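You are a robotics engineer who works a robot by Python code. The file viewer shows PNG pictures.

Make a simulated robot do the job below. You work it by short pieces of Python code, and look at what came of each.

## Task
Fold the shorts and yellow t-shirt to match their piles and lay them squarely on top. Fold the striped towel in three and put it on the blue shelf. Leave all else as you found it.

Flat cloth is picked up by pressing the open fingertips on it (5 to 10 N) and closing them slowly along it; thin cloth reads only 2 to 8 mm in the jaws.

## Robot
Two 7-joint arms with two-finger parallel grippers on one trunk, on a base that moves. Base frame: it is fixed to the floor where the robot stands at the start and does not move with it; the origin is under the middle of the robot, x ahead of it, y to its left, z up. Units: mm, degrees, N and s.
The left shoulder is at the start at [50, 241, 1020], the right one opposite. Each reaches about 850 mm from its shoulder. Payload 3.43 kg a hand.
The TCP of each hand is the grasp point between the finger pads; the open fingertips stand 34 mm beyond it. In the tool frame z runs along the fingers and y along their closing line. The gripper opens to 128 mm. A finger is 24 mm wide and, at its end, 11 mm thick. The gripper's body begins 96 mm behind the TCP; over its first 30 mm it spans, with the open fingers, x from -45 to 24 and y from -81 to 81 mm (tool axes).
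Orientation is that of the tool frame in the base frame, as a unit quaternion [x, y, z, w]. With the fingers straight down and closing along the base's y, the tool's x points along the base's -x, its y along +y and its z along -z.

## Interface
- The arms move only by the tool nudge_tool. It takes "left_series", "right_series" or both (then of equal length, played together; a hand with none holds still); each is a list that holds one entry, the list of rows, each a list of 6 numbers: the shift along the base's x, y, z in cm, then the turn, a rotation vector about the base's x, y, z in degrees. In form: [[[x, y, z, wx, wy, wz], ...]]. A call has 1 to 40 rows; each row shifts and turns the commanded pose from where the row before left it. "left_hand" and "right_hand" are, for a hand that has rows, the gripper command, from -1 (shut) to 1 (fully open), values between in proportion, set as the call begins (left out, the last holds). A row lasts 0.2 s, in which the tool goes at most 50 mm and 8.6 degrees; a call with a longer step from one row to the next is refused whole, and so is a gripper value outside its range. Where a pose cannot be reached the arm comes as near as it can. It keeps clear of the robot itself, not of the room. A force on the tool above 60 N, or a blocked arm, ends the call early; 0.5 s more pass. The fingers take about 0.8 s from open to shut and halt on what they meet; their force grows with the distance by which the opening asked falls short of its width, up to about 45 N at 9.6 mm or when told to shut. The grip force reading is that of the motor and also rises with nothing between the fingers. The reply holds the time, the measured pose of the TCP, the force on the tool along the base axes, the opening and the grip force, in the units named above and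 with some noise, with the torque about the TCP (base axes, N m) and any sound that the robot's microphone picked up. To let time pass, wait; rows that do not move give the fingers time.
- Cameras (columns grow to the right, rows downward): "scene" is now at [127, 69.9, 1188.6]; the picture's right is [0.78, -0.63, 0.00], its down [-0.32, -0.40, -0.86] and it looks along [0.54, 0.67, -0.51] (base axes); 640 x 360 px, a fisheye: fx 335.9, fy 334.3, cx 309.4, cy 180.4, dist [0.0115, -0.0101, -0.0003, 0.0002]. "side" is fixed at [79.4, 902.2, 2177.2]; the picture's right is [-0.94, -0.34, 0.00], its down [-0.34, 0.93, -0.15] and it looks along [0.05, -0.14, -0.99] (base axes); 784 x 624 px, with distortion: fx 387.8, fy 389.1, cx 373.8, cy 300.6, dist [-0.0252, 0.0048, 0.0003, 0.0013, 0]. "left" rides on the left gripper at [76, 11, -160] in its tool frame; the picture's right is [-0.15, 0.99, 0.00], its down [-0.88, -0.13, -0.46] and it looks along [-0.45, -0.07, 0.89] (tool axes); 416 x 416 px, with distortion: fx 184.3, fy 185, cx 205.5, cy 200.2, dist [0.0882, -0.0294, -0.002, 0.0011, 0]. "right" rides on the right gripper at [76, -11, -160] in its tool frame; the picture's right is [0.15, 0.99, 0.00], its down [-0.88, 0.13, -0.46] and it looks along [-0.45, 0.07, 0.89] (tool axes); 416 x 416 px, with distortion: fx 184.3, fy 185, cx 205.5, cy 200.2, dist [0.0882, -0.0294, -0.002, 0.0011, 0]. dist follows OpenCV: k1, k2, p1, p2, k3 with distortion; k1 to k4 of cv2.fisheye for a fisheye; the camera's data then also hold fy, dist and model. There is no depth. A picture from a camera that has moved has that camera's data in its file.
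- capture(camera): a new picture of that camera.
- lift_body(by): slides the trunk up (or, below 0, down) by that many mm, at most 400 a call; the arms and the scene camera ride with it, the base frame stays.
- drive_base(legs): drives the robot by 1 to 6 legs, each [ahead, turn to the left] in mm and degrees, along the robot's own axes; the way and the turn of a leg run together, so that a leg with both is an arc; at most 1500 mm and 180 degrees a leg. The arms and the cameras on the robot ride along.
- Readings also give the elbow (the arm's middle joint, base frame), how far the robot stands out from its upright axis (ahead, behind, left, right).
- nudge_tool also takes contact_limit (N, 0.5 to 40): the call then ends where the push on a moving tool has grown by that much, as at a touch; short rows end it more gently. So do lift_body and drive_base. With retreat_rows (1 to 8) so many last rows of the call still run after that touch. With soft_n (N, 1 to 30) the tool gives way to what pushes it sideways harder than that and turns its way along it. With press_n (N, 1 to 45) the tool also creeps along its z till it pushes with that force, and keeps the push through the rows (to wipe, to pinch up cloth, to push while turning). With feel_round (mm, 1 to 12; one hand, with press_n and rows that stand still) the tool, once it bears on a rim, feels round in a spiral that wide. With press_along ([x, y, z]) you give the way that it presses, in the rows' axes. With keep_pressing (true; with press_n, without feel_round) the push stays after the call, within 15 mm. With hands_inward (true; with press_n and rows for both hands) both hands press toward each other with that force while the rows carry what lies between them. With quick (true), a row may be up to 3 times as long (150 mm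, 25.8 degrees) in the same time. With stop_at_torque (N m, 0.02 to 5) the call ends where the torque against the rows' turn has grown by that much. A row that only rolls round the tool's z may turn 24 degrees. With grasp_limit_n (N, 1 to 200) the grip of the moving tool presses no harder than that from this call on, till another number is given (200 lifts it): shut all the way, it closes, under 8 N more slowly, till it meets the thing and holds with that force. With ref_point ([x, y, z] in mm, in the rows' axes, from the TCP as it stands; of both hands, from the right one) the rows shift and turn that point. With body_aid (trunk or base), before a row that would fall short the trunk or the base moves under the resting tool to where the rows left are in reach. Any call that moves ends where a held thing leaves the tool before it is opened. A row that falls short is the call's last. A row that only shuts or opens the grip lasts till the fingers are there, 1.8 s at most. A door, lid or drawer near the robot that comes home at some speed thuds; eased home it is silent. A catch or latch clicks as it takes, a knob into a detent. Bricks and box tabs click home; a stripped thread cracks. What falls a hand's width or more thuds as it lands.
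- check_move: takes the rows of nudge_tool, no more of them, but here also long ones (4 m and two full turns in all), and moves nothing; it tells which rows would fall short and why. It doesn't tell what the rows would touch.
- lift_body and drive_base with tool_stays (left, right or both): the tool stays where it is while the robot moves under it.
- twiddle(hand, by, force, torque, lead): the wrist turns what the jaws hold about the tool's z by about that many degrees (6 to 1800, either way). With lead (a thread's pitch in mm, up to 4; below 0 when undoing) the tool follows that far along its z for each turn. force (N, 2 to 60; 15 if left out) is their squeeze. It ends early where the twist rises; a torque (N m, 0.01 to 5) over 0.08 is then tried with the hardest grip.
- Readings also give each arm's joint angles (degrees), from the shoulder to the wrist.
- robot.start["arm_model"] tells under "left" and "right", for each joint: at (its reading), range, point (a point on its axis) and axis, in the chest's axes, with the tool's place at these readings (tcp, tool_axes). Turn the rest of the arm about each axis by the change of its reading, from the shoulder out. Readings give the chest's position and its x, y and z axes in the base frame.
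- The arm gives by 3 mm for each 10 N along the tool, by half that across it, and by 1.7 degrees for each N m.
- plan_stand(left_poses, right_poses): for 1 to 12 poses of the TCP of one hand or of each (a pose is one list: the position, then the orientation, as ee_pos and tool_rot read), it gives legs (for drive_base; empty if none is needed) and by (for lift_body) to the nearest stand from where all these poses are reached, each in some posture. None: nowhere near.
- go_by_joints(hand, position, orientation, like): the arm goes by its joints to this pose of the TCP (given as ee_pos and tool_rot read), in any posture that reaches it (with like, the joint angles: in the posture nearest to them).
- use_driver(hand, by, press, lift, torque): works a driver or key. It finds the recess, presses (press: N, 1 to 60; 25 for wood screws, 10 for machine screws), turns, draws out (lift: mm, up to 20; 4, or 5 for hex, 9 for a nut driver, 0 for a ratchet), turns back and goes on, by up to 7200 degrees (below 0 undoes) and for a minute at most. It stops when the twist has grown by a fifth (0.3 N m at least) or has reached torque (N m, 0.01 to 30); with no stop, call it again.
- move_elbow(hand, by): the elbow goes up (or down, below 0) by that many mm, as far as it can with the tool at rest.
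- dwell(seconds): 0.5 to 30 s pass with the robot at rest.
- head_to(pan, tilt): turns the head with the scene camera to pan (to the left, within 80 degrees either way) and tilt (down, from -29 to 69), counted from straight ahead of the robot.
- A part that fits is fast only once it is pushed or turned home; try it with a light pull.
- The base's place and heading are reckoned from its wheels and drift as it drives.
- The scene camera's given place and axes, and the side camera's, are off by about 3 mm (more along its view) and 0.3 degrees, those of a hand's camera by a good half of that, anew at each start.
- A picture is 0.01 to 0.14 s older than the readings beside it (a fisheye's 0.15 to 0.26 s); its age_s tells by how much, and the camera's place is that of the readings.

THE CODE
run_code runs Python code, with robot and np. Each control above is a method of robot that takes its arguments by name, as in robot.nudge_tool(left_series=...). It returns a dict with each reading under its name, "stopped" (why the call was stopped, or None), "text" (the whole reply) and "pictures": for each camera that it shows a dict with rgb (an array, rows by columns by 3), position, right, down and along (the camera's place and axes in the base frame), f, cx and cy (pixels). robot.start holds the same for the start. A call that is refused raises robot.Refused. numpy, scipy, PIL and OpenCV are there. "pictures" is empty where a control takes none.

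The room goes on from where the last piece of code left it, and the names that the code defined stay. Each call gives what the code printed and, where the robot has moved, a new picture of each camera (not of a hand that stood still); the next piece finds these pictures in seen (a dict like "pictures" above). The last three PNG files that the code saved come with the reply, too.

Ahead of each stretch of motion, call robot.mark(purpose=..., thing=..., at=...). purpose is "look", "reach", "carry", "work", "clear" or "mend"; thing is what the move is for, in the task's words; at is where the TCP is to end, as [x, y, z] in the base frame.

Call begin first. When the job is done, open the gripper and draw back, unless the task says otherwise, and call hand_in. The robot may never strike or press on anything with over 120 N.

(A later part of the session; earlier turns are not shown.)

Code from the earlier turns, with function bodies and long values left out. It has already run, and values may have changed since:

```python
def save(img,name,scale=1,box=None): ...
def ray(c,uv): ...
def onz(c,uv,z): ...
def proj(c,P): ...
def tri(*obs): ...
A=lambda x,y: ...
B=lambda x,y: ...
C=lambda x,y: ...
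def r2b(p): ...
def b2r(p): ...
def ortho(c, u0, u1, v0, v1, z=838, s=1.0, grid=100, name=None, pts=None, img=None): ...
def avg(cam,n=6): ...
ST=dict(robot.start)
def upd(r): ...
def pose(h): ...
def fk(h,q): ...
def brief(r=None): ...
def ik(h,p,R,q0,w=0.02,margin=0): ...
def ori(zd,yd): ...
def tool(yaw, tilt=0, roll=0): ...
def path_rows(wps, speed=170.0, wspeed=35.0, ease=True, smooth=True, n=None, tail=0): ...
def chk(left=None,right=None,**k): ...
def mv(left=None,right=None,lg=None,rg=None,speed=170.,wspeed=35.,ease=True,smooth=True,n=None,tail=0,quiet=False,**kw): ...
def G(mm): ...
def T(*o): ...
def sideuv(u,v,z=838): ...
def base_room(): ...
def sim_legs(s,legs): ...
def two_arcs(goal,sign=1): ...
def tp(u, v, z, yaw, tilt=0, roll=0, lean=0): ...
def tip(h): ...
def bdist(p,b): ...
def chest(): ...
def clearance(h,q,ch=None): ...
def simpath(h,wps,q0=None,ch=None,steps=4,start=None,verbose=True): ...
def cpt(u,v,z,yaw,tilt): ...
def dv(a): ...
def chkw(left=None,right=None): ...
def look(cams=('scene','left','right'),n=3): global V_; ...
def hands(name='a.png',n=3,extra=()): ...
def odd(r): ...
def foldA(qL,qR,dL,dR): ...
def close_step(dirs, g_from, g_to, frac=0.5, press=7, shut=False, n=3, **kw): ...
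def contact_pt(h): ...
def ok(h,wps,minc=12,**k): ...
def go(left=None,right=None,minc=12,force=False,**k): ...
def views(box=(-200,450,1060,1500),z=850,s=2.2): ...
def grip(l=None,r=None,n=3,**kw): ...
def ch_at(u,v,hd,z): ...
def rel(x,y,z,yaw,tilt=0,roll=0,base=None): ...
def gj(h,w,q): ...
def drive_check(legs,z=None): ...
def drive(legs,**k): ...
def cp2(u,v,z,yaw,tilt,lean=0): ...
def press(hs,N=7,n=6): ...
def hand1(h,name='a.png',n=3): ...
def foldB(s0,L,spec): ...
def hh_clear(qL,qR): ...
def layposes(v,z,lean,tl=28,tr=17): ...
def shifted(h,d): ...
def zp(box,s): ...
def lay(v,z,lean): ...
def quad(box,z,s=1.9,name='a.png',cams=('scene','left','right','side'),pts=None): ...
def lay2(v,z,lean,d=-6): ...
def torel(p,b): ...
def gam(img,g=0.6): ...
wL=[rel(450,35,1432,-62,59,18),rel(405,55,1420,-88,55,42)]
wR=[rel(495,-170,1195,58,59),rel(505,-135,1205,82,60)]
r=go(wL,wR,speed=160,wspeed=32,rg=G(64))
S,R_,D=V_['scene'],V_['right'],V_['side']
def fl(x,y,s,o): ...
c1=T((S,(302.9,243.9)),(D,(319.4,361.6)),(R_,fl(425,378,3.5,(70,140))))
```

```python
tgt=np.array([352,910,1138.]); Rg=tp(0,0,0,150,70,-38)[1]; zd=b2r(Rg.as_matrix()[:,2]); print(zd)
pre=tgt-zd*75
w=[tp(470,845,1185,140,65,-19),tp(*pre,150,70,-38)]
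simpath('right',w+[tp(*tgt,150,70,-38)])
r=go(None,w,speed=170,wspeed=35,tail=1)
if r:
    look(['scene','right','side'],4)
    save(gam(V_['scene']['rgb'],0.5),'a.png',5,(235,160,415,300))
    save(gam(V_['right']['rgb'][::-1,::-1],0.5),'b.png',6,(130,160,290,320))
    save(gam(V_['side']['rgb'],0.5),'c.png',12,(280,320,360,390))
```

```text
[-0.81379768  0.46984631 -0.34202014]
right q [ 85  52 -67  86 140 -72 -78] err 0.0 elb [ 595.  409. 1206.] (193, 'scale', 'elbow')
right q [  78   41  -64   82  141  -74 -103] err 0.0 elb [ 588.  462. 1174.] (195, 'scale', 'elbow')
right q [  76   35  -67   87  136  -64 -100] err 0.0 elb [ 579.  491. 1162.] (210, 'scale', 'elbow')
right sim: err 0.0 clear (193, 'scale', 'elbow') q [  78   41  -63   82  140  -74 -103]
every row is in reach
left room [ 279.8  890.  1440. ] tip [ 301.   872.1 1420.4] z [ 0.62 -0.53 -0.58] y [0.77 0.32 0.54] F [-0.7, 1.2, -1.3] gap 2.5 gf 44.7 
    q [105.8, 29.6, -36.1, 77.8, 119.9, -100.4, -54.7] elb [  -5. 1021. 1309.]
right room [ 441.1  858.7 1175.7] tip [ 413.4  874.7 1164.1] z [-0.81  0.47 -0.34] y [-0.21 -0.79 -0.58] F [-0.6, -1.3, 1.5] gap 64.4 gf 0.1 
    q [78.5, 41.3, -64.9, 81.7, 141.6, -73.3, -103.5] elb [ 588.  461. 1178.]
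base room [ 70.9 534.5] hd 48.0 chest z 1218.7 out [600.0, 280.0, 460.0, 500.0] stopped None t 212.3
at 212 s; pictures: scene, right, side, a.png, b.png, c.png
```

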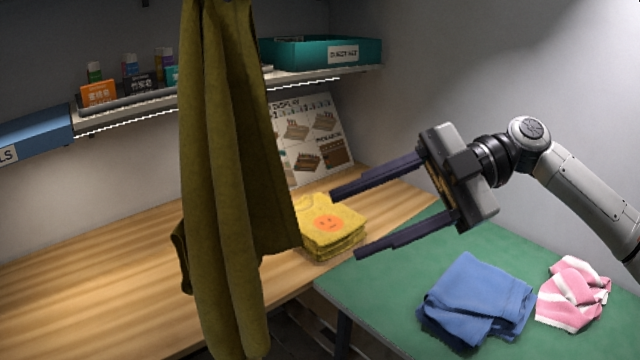

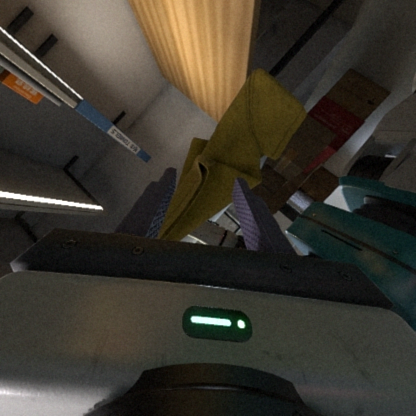

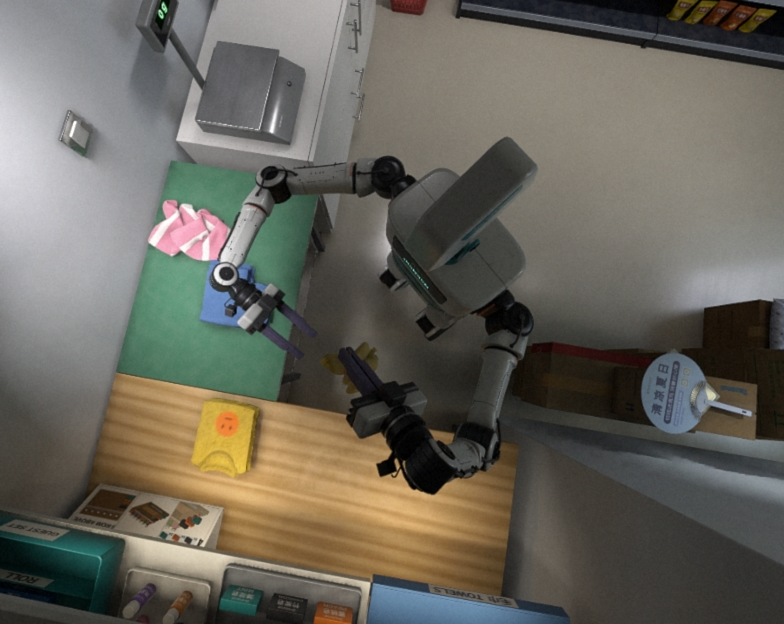

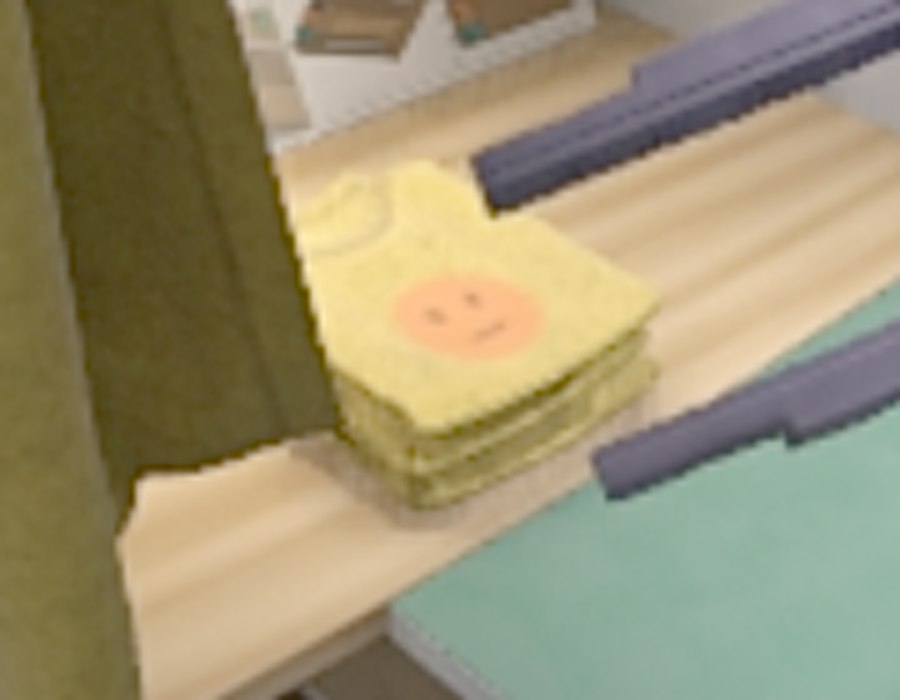

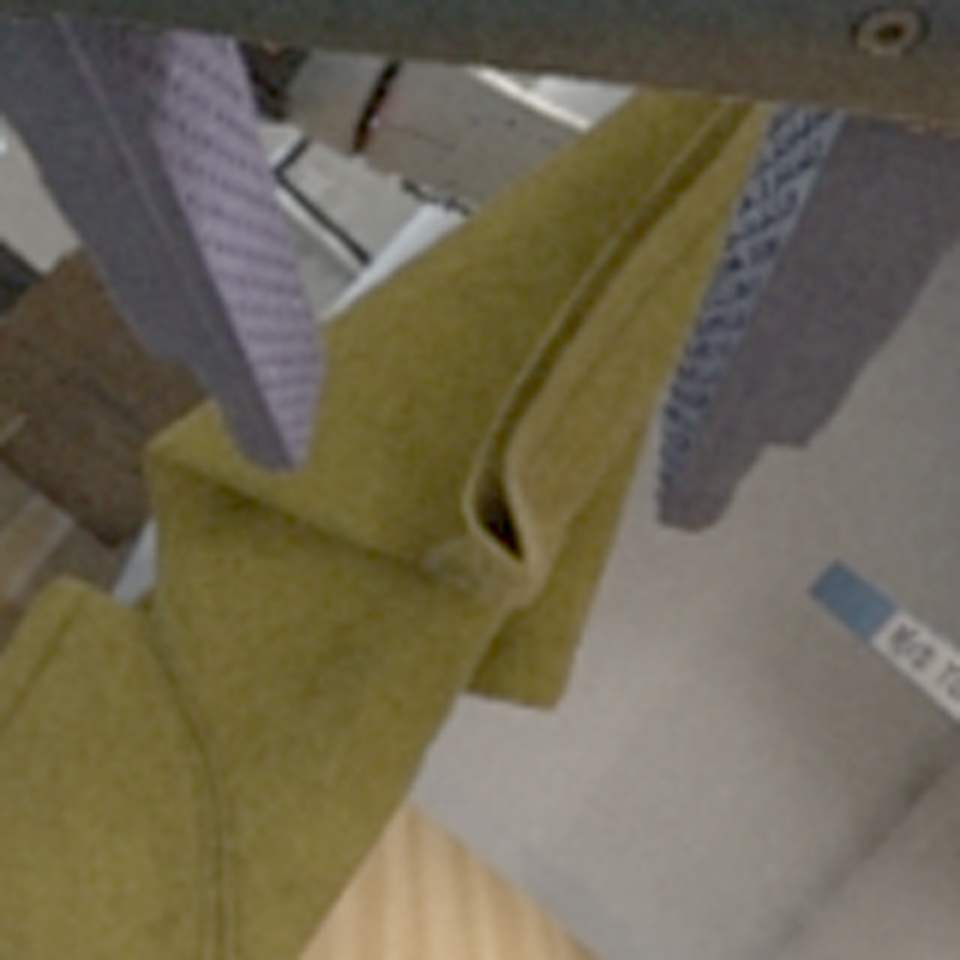

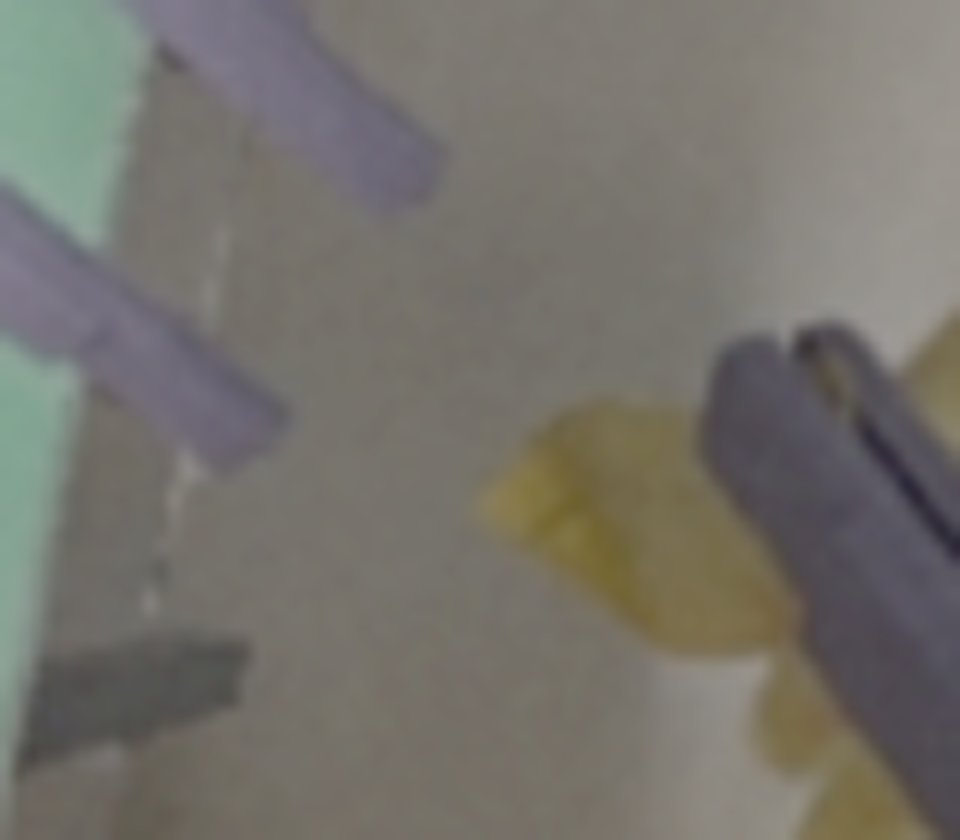

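```python
S,R_,D=V_['scene'],V_['right'],V_['side']
cc=T((S,(302.9,244.5)),(R_,fl(523,558,6,(130,160))),(D,(319.4,361.8))); print(cc)
cc2=T((R_,fl(523,558,6,(130,160))),(D,(319.4,361.8))); print(cc2)
cc3=T((R_,fl(523,558,6,(130,160))),(S,(302.9,244.5))); print(cc3)
Rm=pose('right')[1].as_matrix(); ax=[b2r(Rm[:,i]) for i in range(3)]
for c_ in (cc,cc2,cc3): print([round(float((c_[0]-tip('right'))@a),1) for a in ax])
print(np.round(ax,2))
```

```text
(array([ 379.,  907., 1142.]), [7.7, 5.7, 4.4])
(array([ 383.,  907., 1148.]), [0.6, 0.6])
(array([ 375.,  907., 1142.]), [5.9, 5.9])
[10.7, -5.3, 50.7]
[8.4, -9.7, 45.4]
[8.5, -4.5, 54.0]
[[ 0.54  0.4  -0.74]
 [-0.21 -0.79 -0.58]
 [-0.81  0.47 -0.34]]
at 212 s; pictures: none, as the robot has not moved
```

```python
t_=tip('right')+75*ax[2]-2*ax[1]-3*ax[0]
r=go(None,[tp(*t_,150,70,-38)],speed=120,quiet=True)
if r:
    look(['right'],1); save(gam(V_['right']['rgb'][::-1,::-1],0.5),'a.png',5,(130,140,290,300))
    grip(r=0,n=7,grasp_limit_n=35); brief()
    look(['scene','right'],4)
    save(gam(V_['scene']['rgb'],0.5),'b.png',5,(215,160,395,300))
    save(gam(V_['right']['rgb'][::-1,::-1],0.5),'c.png',5,(130,140,290,300))
```

```text
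right sim: err 0.0 clear (216, 'scale', 'elbow') q [  77   36  -68   87  137  -63 -100]
every row is in reach
left room [ 279.8  890.3 1439.7] tip [ 301.   872.4 1420.1] z [ 0.62 -0.53 -0.58] y [0.77 0.32 0.54] F [-0.7, 1.3, -1.4] gap 2.5 gf 44.9 
    q [105.8, 29.6, -36.2, 77.7, 119.9, -100.5, -54.7] elb [  -5. 1021. 1309.]
right room [ 379.   894.3 1154. ] tip [ 351.3  910.3 1142.3] z [-0.81  0.47 -0.34] y [-0.21 -0.79 -0.58] F [-0.6, 0.7, -0.1] gap 2.5 gf 45.6 
    q [77.4, 35.7, -68.0, 86.7, 137.4, -63.2, -100.2] elb [ 580.  491. 1168.]
base room [ 70.9 534.5] hd 48.0 chest z 1217.9 out [590.0, 280.0, 460.0, 480.0] stopped None t 217.4
at 217 s; pictures: scene, right, side, a.png, b.png, c.png
```

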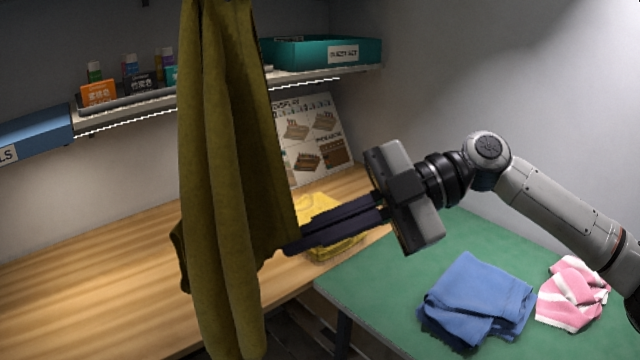

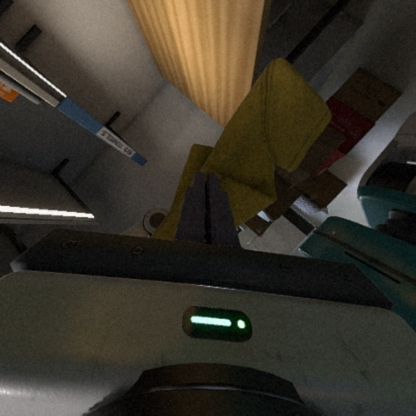

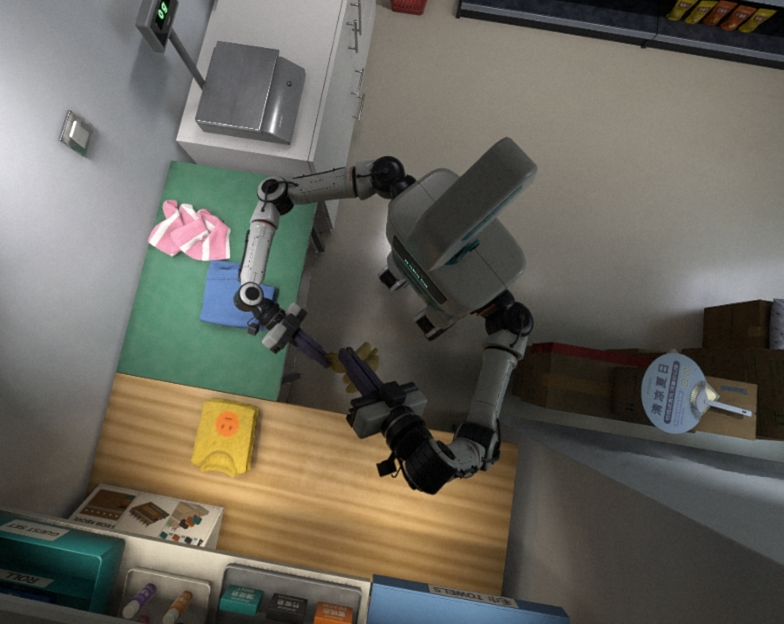

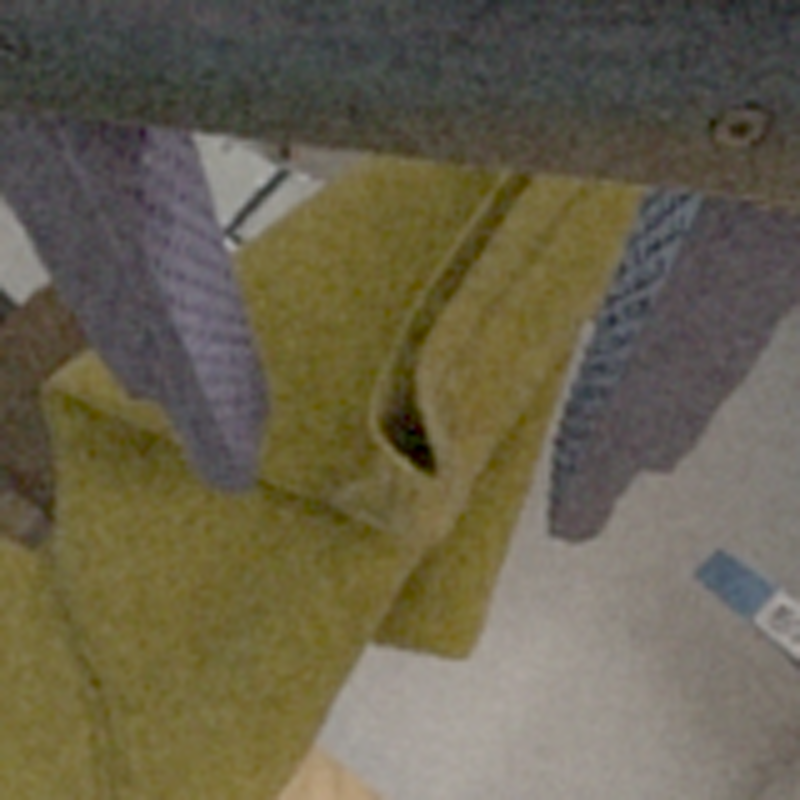

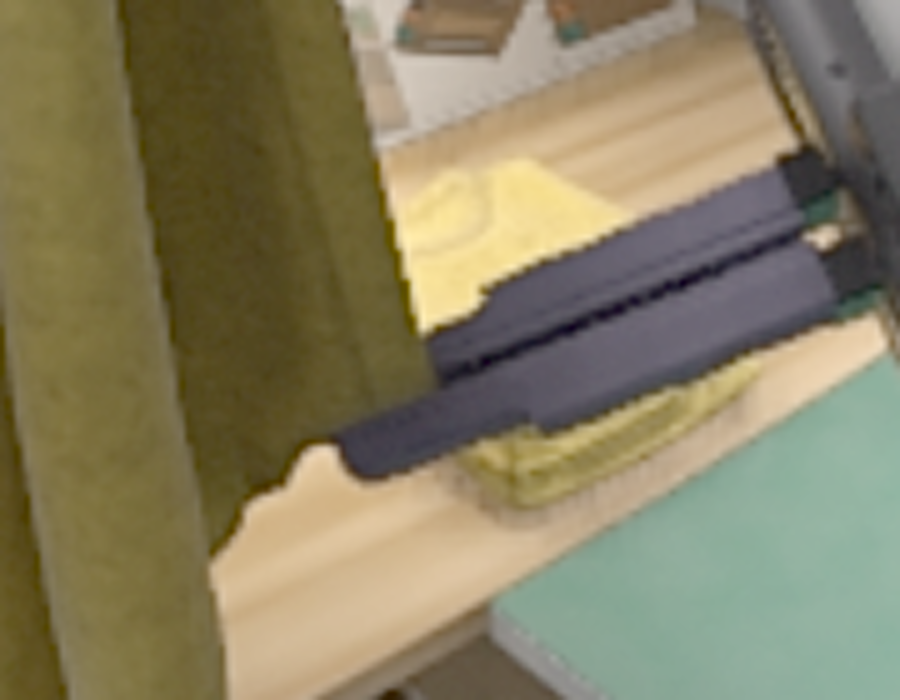

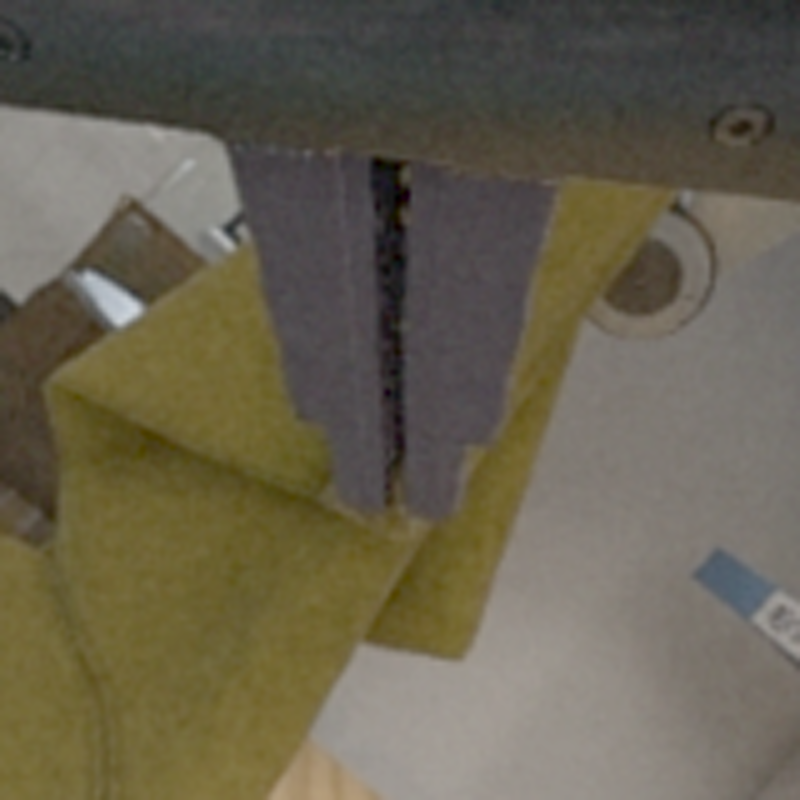

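```python
def off(P,o):
    # pose whose tool-frame point o (from the fingertip centre) sits where P's fingertip centre is
    return (P[0]-P[1].apply(o),P[1])
OR=np.array([-12,0,-25.]); OL=np.array([-4,0,0.])
def exitpt(P,o): return P[0]+P[1].apply(np.array(o)+[0,0,34])
print(np.linalg.norm(exitpt(pose('left'),OL)-exitpt(pose('right'),OR)))
wL=[off(rel(425,85,1425,-75,60,24),OL),off(rel(445,120,1425,-62,65,8),OL),off(rel(450,132,1425,-55,68,0),OL)]
wR=[off(rel(460,-50,1240,75,64,-50),OR),off(rel(455,-115,1340,45,60,-64),OR),off(rel(450,-128,1425,22,60,-75),OR)]
def simboth(wL,wR,ch=None,q0=None,st=None,vb=True):
    qL=np.array(ST['left_joint angles']) if q0 is None else q0[0]; qR=np.array(ST['right_joint angles']) if q0 is None else q0[1]
    pl,pr=st or (pose('left'),pose('right'))
    for a,b in zip(wL,wR):
        qL=simpath('left',[a],q0=qL,start=pl,ch=ch,steps=6,verbose=vb); qR=simpath('right',[b],q0=qR,start=pr,ch=ch,steps=6,verbose=vb); pl,pr=a,b
        print('   hh',hh_clear(qL,qR),'dist',round(np.linalg.norm(exitpt(a,OL)-exitpt(b,OR))))
    return qL,qR
_=simboth(wL,wR)
```

```text
271.7161464873373
left q [104  40 -37  87 117 -92 -30] err 0.0 elb [ -57. 1034. 1291.] (229, 'lwall', 'elbow')
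right q [ 92  56 -69 110 122 -50 -73] err 0.0 elb [ 594.  384. 1232.] (202, 'scale', 'elbow')
   hh 215.0 dist 232
left q [102  50 -37  97 113 -83  -6] err 0.0 elb [-108. 1036. 1276.] (179, 'lwall', 'elbow')
right q [115  60 -69 116 102 -64 -42] err 0.0 elb [ 578.  347. 1296.] (209, 'scale', 'elbow')
   hh 234.0 dist 250
left q [101  54 -38 103 109 -78   9] err 0.0 elb [-132. 1033. 1270.] (154, 'lwall', 'elbow')
right q [133  48 -71 109  93 -84 -28] err 0.0 elb [ 552.  380. 1373.] (263, 'scale', 'elbow')
   hh 245.0 dist 260
at 217 s; pictures: none, as the robot has not moved
```

```python
robot.mark(purpose='work',thing='yellow t-shirt: spread it',at=[float(x) for x in wR[-1][0]])
r=go(wL,wR,speed=200,wspeed=40)
if r:
    upd(robot.head_to(pan=0,tilt=30))
    look(['scene','right','left','side'],3)
    save(gam(V_['scene']['rgb']),'a.png',2)
    save(gam(V_['side']['rgb']),'b.png',5,(230,250,410,420))
```

```text
left sim: err 0.0 clear (155, 'lwall', 'elbow') q [101  54 -37 103 109 -78   9]
right sim: err 0.0 clear (202, 'scale', 'elbow') q [132  48 -71 109  92 -84 -28]
every row is in reach
left room [ 240.8  961.1 1434. ] tip [ 272.1  957.3 1421.3] z [ 0.92 -0.11 -0.37] y [0.12 0.99 0.  ] F [0.9, 0.7, -0.3] gap 2.5 gf 45.1 
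    q [100.7, 54.3, -37.3, 103.6, 108.6, -78.4, 8.8] elb [-132. 1033. 1269.]
right room [ 474.7  770.5 1425.8] tip [ 484.7  798.3 1409. ] z [ 0.29  0.82 -0.49] y [-0.41 -0.36 -0.84] F [-3.0, -1.2, 1.4] gap 2.5 gf 45.1 
    q [132.8, 48.5, -71.4, 109.4, 92.4, -83.3, -27.7] elb [ 552.  379. 1371.]
base room [ 70.9 534.5] hd 48.0 chest z 1217.7 out [480.0, 280.0, 560.0, 530.0] stopped None t 220.3
at 223 s; pictures: scene, right, left, side, a.png, b.png
```

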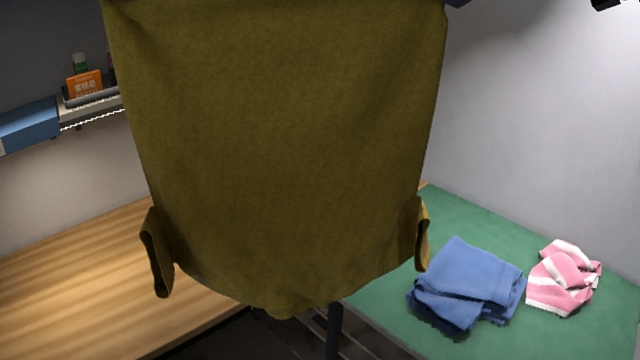

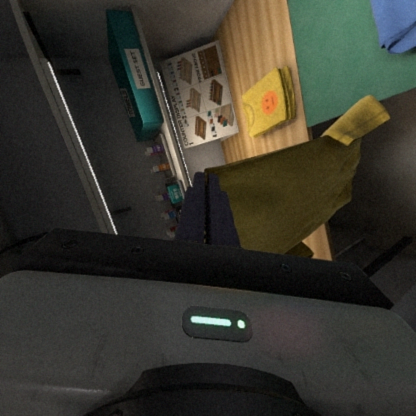

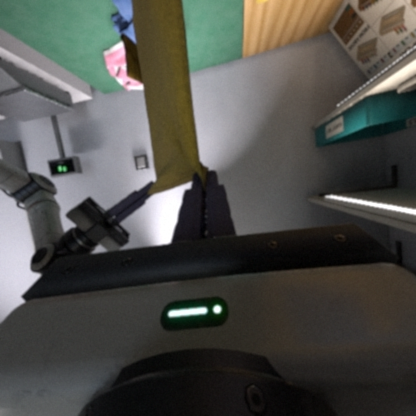

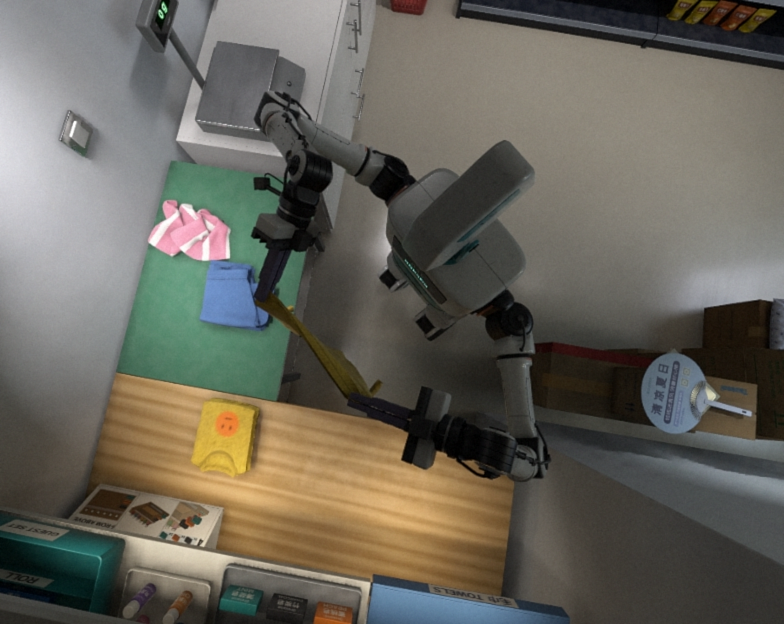

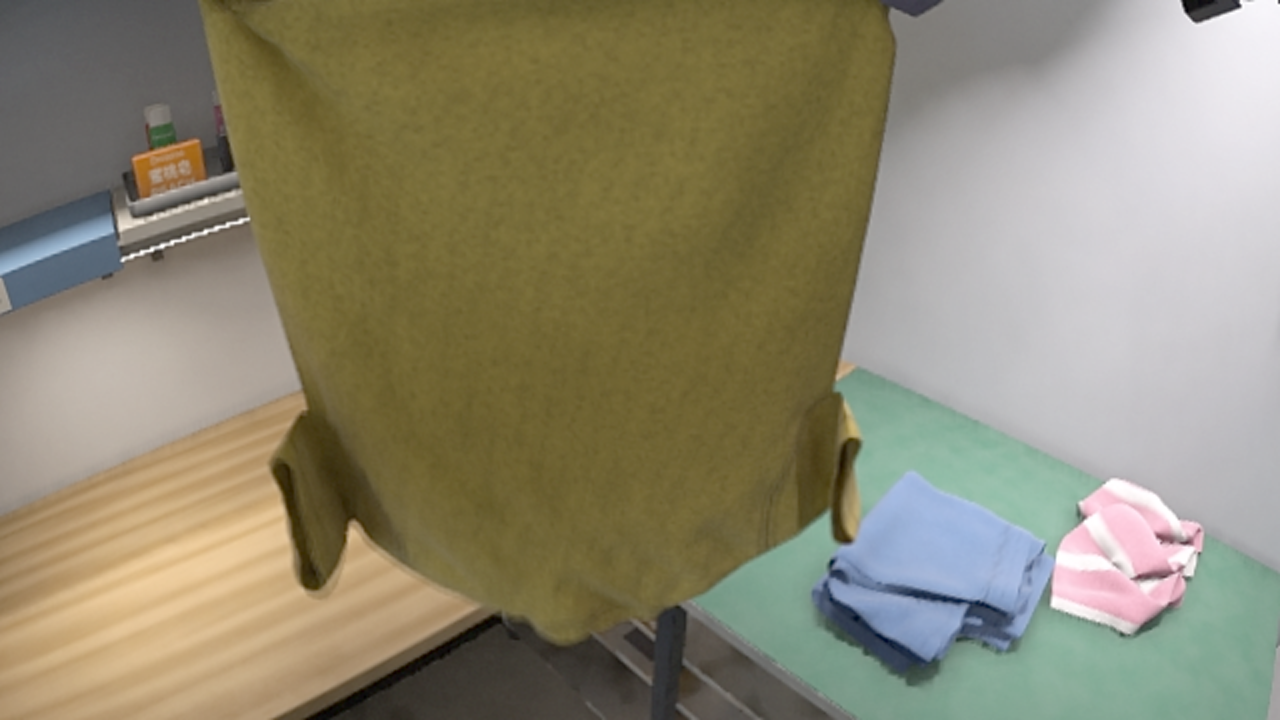

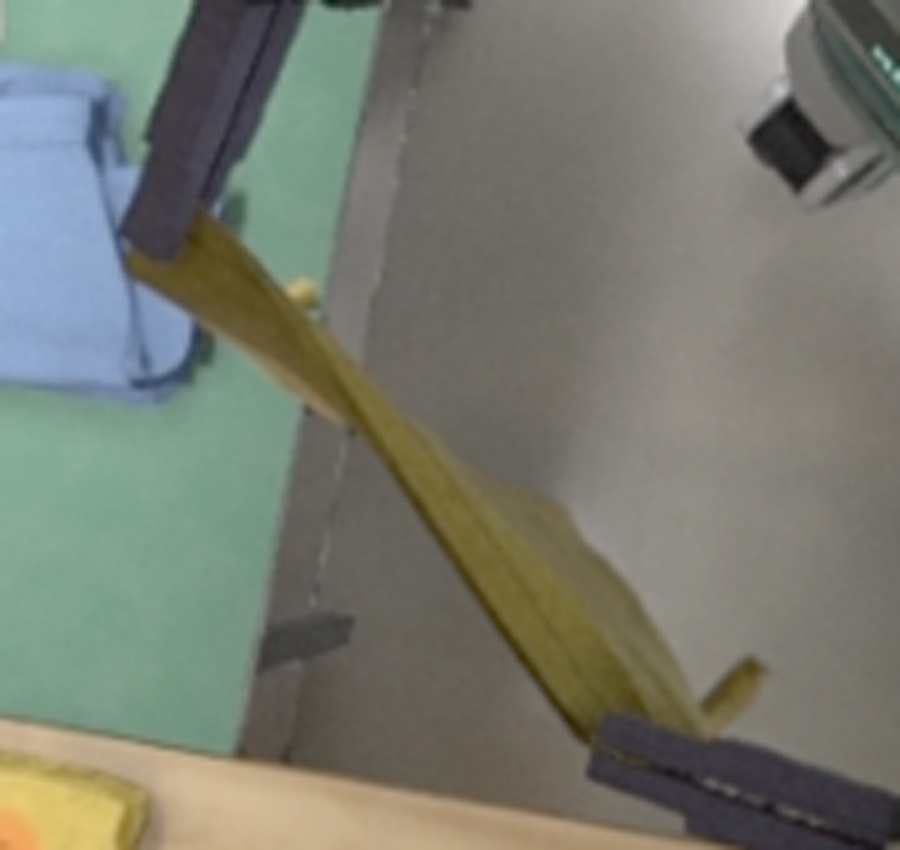

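```python
from scipy.optimize import least_squares
s0=base_room()
x=least_squares(lambda x:(sim_legs(s0,[[x[0],0],[x[1],42]])-np.array([222,620,90]))[:2],[200,-60]).x; print(x)
legs=[[x[0],0],[x[1],42]]; print(drive_check(legs))
for cz in (1100,1150):
  B=np.array([222,846,90.]); ch=ch_at(*B,cz); print('chest',cz)
  L0=off(rel(430,132,1110,-42,55,0,base=B),OL); R0=off(rel(430,-128,1110,12,42,-82,base=B),OR)
  qs=(ik('left',(L0[0]-ch[0])@ch[1],ch[1].T@L0[1].as_matrix(),[95,60,-75,120,95,-70,20])[0],ik('right',(R0[0]-ch[0])@ch[1],ch[1].T@R0[1].as_matrix(),[95,60,-75,120,95,-70,-20])[0])
  wL=[L0,off(tp(90,1400,960,90,40,0,35),OL),off(tp(90,1510,850,90,32,0,38),OL)]
  wR=[R0,off(tp(352,1400,975,92,32,-88),OR),off(tp(352,1510,872,90,20,-90),OR)]
  simboth(wL,wR,ch=ch,q0=qs,st=(L0,R0))
```

```text
[ 308.03083248 -157.07940254]
drive to [222. 620.  90.] arms (41, 'shelf', 'elbow', 'left') body 13
False
chest 1100
left q [103  72 -64 135  97 -64  29] err 0.0 elb [-309. 1002. 1134.] (8, 'lwall', 'elbow')
right q [116  48 -74 129  87 -92 -12] err 0.0 elb [ 682. 1091. 1202.] (88, 'shelf', 'body')
   hh 244.0 dist 260
left q [ 84  63 -77 115  86 -47  40] err 0.0 elb [-286. 1055. 1087.] (-6, 'lwall', 'elbow')
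right q [101  38 -89 107  71 -83 -20] err 0.0 elb [ 640. 1146. 1150.] (22, 'shelf', 'body')
   hh 232.0 dist 262
left q [ 74  43 -76  76 103 -47  10] err 0.0 elb [-216. 1128. 1037.] (7, 'lwall', 'elbow')
right q [ 91  21 -91  64  77 -75 -45] err 0.0 elb [ 554. 1193. 1104.] (-2, 'shelf', 'wrist')
   hh 238.0 dist 263
chest 1150
left q [ 97  77 -69 140  89 -57  30] err 0.0 elb [-316.  984. 1169.] (21, 'lwall', 'elbow')
right q [110  50 -77 135  79 -89  -8] err 0.0 elb [ 689. 1095. 1227.] (88, 'shelf', 'body')
   hh 244.0 dist 260
left q [ 79  63 -81 115  80 -40  40] err 0.0 elb [-286. 1052. 1122.] (-5, 'lwall', 'elbow')
right q [ 95  39 -91 109  65 -80 -18] err 0.0 elb [ 643. 1148. 1174.] (22, 'shelf', 'body')
   hh 232.0 dist 262
left q [ 69  41 -77  72 104 -42   5] err 0.0 elb [-209. 1127. 1065.] (7, 'lwall', 'elbow')
right q [ 86  20 -92  63  74 -71 -44] err 0.0 elb [ 552. 1193. 1128.] (-2, 'shelf', 'wrist')
   hh 238.0 dist 263
at 223 s; pictures: none, as the robot has not moved
```

```python
x=least_squares(lambda x:(sim_legs(s0,[[x[0],x[1]]])[:2]-np.array([240,615])),[180,-40]).x; print(x)
legs=[[x[0],x[1]],[0,94-48-x[1]]]; print(legs,drive_check(legs))
for hd,cz,uc in ((94,1150,285),(94,1100,285)):
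  B1=np.array([240,615,hd]); B=sim_legs(B1,[[230,0]]); ch=ch_at(*B,cz); print('chest',cz,B)
  L0=off(tp(uc-131,1280,1090,hd-25,40,0,10),OL); R0=off(tp(uc+130,1280,1090,hd+5,40,-85),OR)
  qs=(ik('left',(L0[0]-ch[0])@ch[1],ch[1].T@L0[1].as_matrix(),[95,60,-75,120,95,-70,20])[0],ik('right',(R0[0]-ch[0])@ch[1],ch[1].T@R0[1].as_matrix(),[95,60,-75,120,95,-70,-20])[0])
  wL=[L0,off(tp(uc-131,1400,950,90,36,0,25),OL),off(tp(uc-131,1495,850,90,32,0,30),OL)]
  wR=[R0,off(tp(uc+131,1400,965,92,38,-88),OR),off(tp(uc+131,1490,872,90,32,-90),OR)]
  simboth(wL,wR,ch=ch,q0=qs,st=(L0,R0))
```

```text
[192.18560172 -45.06454544]
drive to [240. 615.  94.] arms (141, 'lwall', 'elbow', 'left') body 34
[[np.float64(192.1856017157674), np.float64(-45.06454543565697)], [0, np.float64(91.06454543565697)]] True
chest 1150 [223.95601104 844.43973156  94.        ]
left q [104  44 -74 129  85 -76  60] err 0.0 elb [-239. 1089. 1213.] (46, 'lwall', 'elbow')
right q [105  68 -73 139  80 -90 -19] err 0.0 elb [ 732. 1058. 1191.] (81, 'shelf', 'body')
   hh 211.0 dist 261
left q [ 84  41 -84 111  65 -56  63] err 0.0 elb [-224. 1110. 1127.] (46, 'lwall', 'elbow')
right q [ 89  58 -87 120  56 -76 -20] err 0.0 elb [ 699. 1110. 1148.] (38, 'shelf', 'body')
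   hh 207.0 dist 262
left q [ 74  29 -84  77  81 -43  33] err 0.0 elb [-172. 1138. 1076.] (52, 'shelf', 'wrist')
right q [ 82  44 -91  91  57 -65 -31] err 0.0 elb [ 647. 1158. 1117.] (38, 'shelf', 'wrist')
   hh 217.0 dist 263
chest 1100 [223.95601104 844.43973156  94.        ]
left q [111  43 -72 123  93 -78  57] err 0.0 elb [-232. 1085. 1193.] (53, 'lwall', 'elbow')
right q [112  65 -71 133  88 -95 -22] err 0.0 elb [ 723. 1066. 1162.] (81, 'shelf', 'body')
   hh 211.0 dist 261
left q [ 91  40 -83 110  72 -59  62] err 0.0 elb [-223. 1112. 1108.] (51, 'lwall', 'elbow')
right q [ 95  57 -85 119  63 -80 -23] err 0.0 elb [ 698. 1112. 1119.] (38, 'shelf', 'body')
   hh 207.0 dist 262
left q [ 80  30 -84  79  84 -47  35] err 0.0 elb [-178. 1141. 1052.] (52, 'shelf', 'wrist')
right q [ 87  45 -90  92  62 -69 -33] err 0.0 elb [ 650. 1158. 1088.] (38, 'shelf', 'wrist')
   hh 217.0 dist 263
at 223 s; pictures: none, as the robot has not moved
```

```python
x=least_squares(lambda x:(sim_legs(s0,[[x[0],x[1]]])[:2]-np.array([235,615])),[180,-40]).x
legs=[[x[0],x[1]],[0,93-48-x[1]]]
robot.mark(purpose='carry',thing='yellow t-shirt to the bench',at=[float(v) for v in r2b([400,1050,1425])])
r=drive(legs)
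b=base_room()
for cz in (1218,1150):
  ch=ch_at(*b,cz); print(cz)
  uc=283
  wL=[off(tp(uc-175,1075,1330,45,60,0),OL),off(tp(uc-150,1062,1200,55,48,0,4),OL),off(tp(uc-131,1052,1090,68,36,0,10),OL)]
  wR=[off(tp(uc+87,1085,1330,112,54,-78),OR),off(tp(uc+112,1066,1200,105,44,-82),OR),off(tp(uc+131,1052,1090,98,34,-85),OR)]
  simboth(wL,wR,ch=ch)
```

```text
drive to [235. 615.  93.] arms (136, 'lwall', 'elbow', 'left') body 39
left room [  58.6 1035.4 1433.8] tip [  83.5 1054.7 1421.1] z [ 0.73  0.57 -0.37] y [-0.61  0.79  0.  ] F [-1.6, 1.1, -1.4] gap 2.5 gf 45.0 
    q [100.7, 54.2, -37.2, 103.6, 108.6, -78.5, 8.8] elb [-258.  825. 1269.]
right room [ 357.8 1064.7 1426. ] tip [ 345.5 1091.6 1409.2] z [-0.36  0.79 -0.49] y [-0.04 -0.54 -0.84] F [-2.1, -2.2, 1.0] gap 2.5 gf 45.1 
    q [132.8, 48.2, -71.3, 109.5, 92.1, -83.6, -27.0] elb [ 688.  842. 1372.]
base room [235.8 615.1] hd 92.7 chest z 1217.7 out [480.0, 280.0, 560.0, 530.0] stopped None t 230.0
1218
left q [ 97  55 -45 116  98 -76  21] err 0.0 elb [-261.  829. 1254.] (161, 'cartons', 'elbow')
right q [126  56 -76 120  90 -81 -28] err 0.0 elb [ 714.  838. 1332.] (310, 'upshelf', 'body')
   hh 246.0 dist 262
left q [ 91  53 -55 129  87 -78  39] err 0.0 elb [-255.  841. 1234.] (153, 'cartons', 'elbow')
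right q [118  62 -83 134  83 -82 -20] err 0.0 elb [ 732.  831. 1297.] (309, 'goods', 'body')
   hh 240.0 dist 262
left q [ 85  47 -65 132  76 -81  56] err 0.0 elb [-231.  869. 1206.] (153, 'cartons', 'elbow')
right q [109  63 -92 138  75 -82 -13] err 0.0 elb [ 734.  839. 1269.] (297, 'shelf', 'body')
   hh 208.0 dist 262
1150
left q [107  48 -45 104 101 -83  20] err 0.0 elb [-238.  847. 1228.] (163, 'cartons', 'elbow')
right q [131  50 -73 107  94 -87 -33] err 0.0 elb [ 692.  844. 1296.] (260, 'green', 'upper')
   hh 246.0 dist 262
left q [102  49 -54 120  94 -84  37] err 0.0 elb [-239.  853. 1205.] (149, 'cartons', 'elbow')
right q [125  58 -79 124  92 -88 -25] err 0.0 elb [ 719.  835. 1257.] (260, 'green', 'upper')
   hh 240.0 dist 262
left q [ 96  45 -63 126  87 -85  55] err 0.0 elb [-223.  875. 1183.] (149, 'cartons', 'elbow')
right q [117  61 -86 133  87 -88 -18] err 0.0 elb [ 728.  838. 1228.] (260, 'green', 'upper')
   hh 208.0 dist 262
at 230 s; pictures: scene, right, left, side
```

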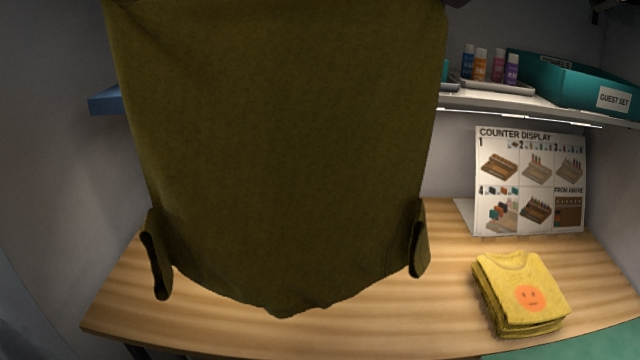

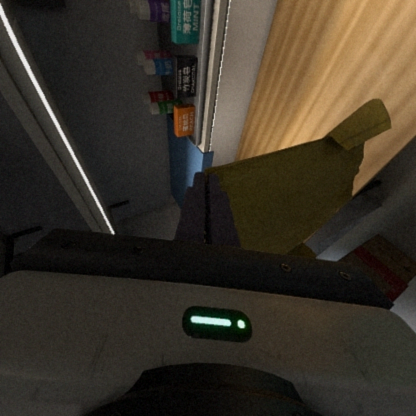

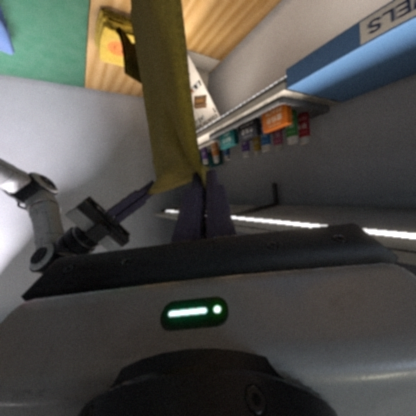

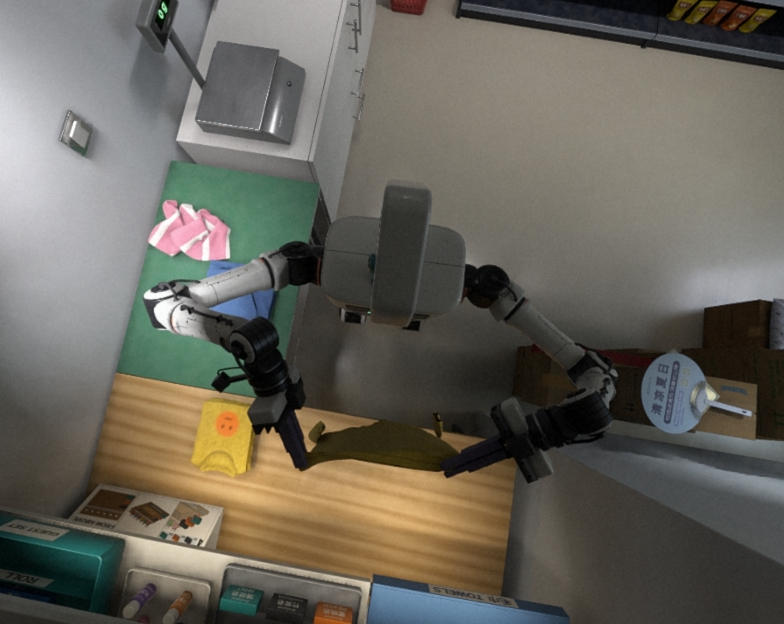

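```python
uc=283
wL=[off(tp(uc-175,1045,1330,48,57,0),OL),off(tp(uc-150,1036,1200,58,44,0,4),OL),off(tp(uc-132,1036,1090,68,34,0,12),OL)]
wR=[off(tp(uc+87,1040,1330,114,51,-78),OR),off(tp(uc+113,1036,1200,108,38,-80),OR),off(tp(uc+132,1036,1090,102,28,-82),OR)]
qs=simboth(wL,wR)
B=sim_legs(base_room(),[[230,0]]); ch=ch_at(*B,1218); d=r2b([*(B[:2]-base_room()[:2]),0])
st=((wL[-1][0]+d,wL[-1][1]),(wR[-1][0]+d,wR[-1][1]))
w2L=[off(tp(uc-132,1400,950,90,36,0,25),OL),off(tp(uc-132,1495,850,90,32,0,30),OL)]
w2R=[off(tp(uc+132,1400,965,92,38,-88),OR),off(tp(uc+132,1490,872,90,32,-90),OR)]
_=simboth(w2L,w2R,ch=ch,q0=qs,st=st)
```

```text
left q [101  55 -45 120  99 -82  28] err 0.0 elb [-259.  823. 1269.] (171, 'cartons', 'elbow')
right q [129  57 -73 122  97 -85 -27] err 0.0 elb [ 719.  827. 1338.] (323, 'upshelf', 'body')
   hh 244.0 dist 262
left q [ 96  52 -56 131  90 -84  46] err 0.0 elb [-247.  844. 1251.] (169, 'cartons', 'elbow')
right q [120  62 -81 133  93 -86 -21] err 0.0 elb [ 734.  827. 1303.] (325, 'green', 'upper')
   hh 233.0 dist 263
left q [ 86  49 -65 132  81 -80  55] err 0.0 elb [-236.  859. 1210.] (154, 'cartons', 'elbow')
right q [110  63 -91 136  83 -83 -17] err 0.0 elb [ 736.  837. 1272.] (297, 'shelf', 'body')
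   hh 217.0 dist 264
left q [ 66  42 -74 110  53 -57  60] err 0.0 elb [-221. 1099. 1124.] (38, 'lwall', 'elbow')
right q [  91   54 -103  118   47  -66  -12] err 0.0 elb [ 694. 1114. 1217.] (32, 'shelf', 'body')
   hh 209.0 dist 264
left q [ 62  28 -75  73  74 -41  27] err 0.0 elb [-160. 1128. 1088.] (52, 'shelf', 'wrist')
right q [  83   39 -105   85   55  -53  -25] err 0.0 elb [ 632. 1165. 1182.] (38, 'shelf', 'wrist')
   hh 219.0 dist 265
at 230 s; pictures: none, as the robot has not moved
```

```python
robot.mark(purpose='carry',thing='yellow t-shirt: lay it flat on the bench',at=[float(v) for v in w2R[-1][0]])
r=go(wL,wR,speed=190)
if r:
    upd(robot.head_to(pan=-5,tilt=48))
    look(['scene','right','left','side'],3)
    save(gam(V_['scene']['rgb'],0.7),'a.png',2)
    save(gam(V_['side']['rgb']),'b.png',5,(260,330,470,470))
    hands()
```

```text
left sim: err 0.0 clear (154, 'cartons', 'elbow') q [ 85  49 -65 132  81 -80  55]
right sim: err 0.0 clear (297, 'shelf', 'body') q [110  63 -91 136  83 -83 -17]
every row is in reach
left room [ 136.8 1018.3 1115.6] tip [ 150.2 1033.  1088. ] z [ 0.39  0.43 -0.81] y [-0.86  0.47 -0.17] F [-0.4, 0.1, 0.1] gap 2.5 gf 45.3 
    q [85.9, 48.7, -65.1, 132.3, 80.7, -79.7, 55.2] elb [-236.  860. 1211.]
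right room [ 427.4 1033.1 1097.8] tip [ 424.1 1048.8 1067.8] z [-0.1   0.46 -0.88] y [ 0.05 -0.88 -0.47] F [-2.0, -1.5, 1.0] gap 2.5 gf 44.9 
    q [108.5, 62.9, -89.1, 136.0, 83.0, -83.7, -17.3] elb [ 737.  838. 1269.]
base room [235.8 615.1] hd 92.7 chest z 1217.8 out [440.0, 280.0, 530.0, 560.0] stopped None t 233.9
at 235 s; pictures: scene, right, left, side, b.png, a.png
```

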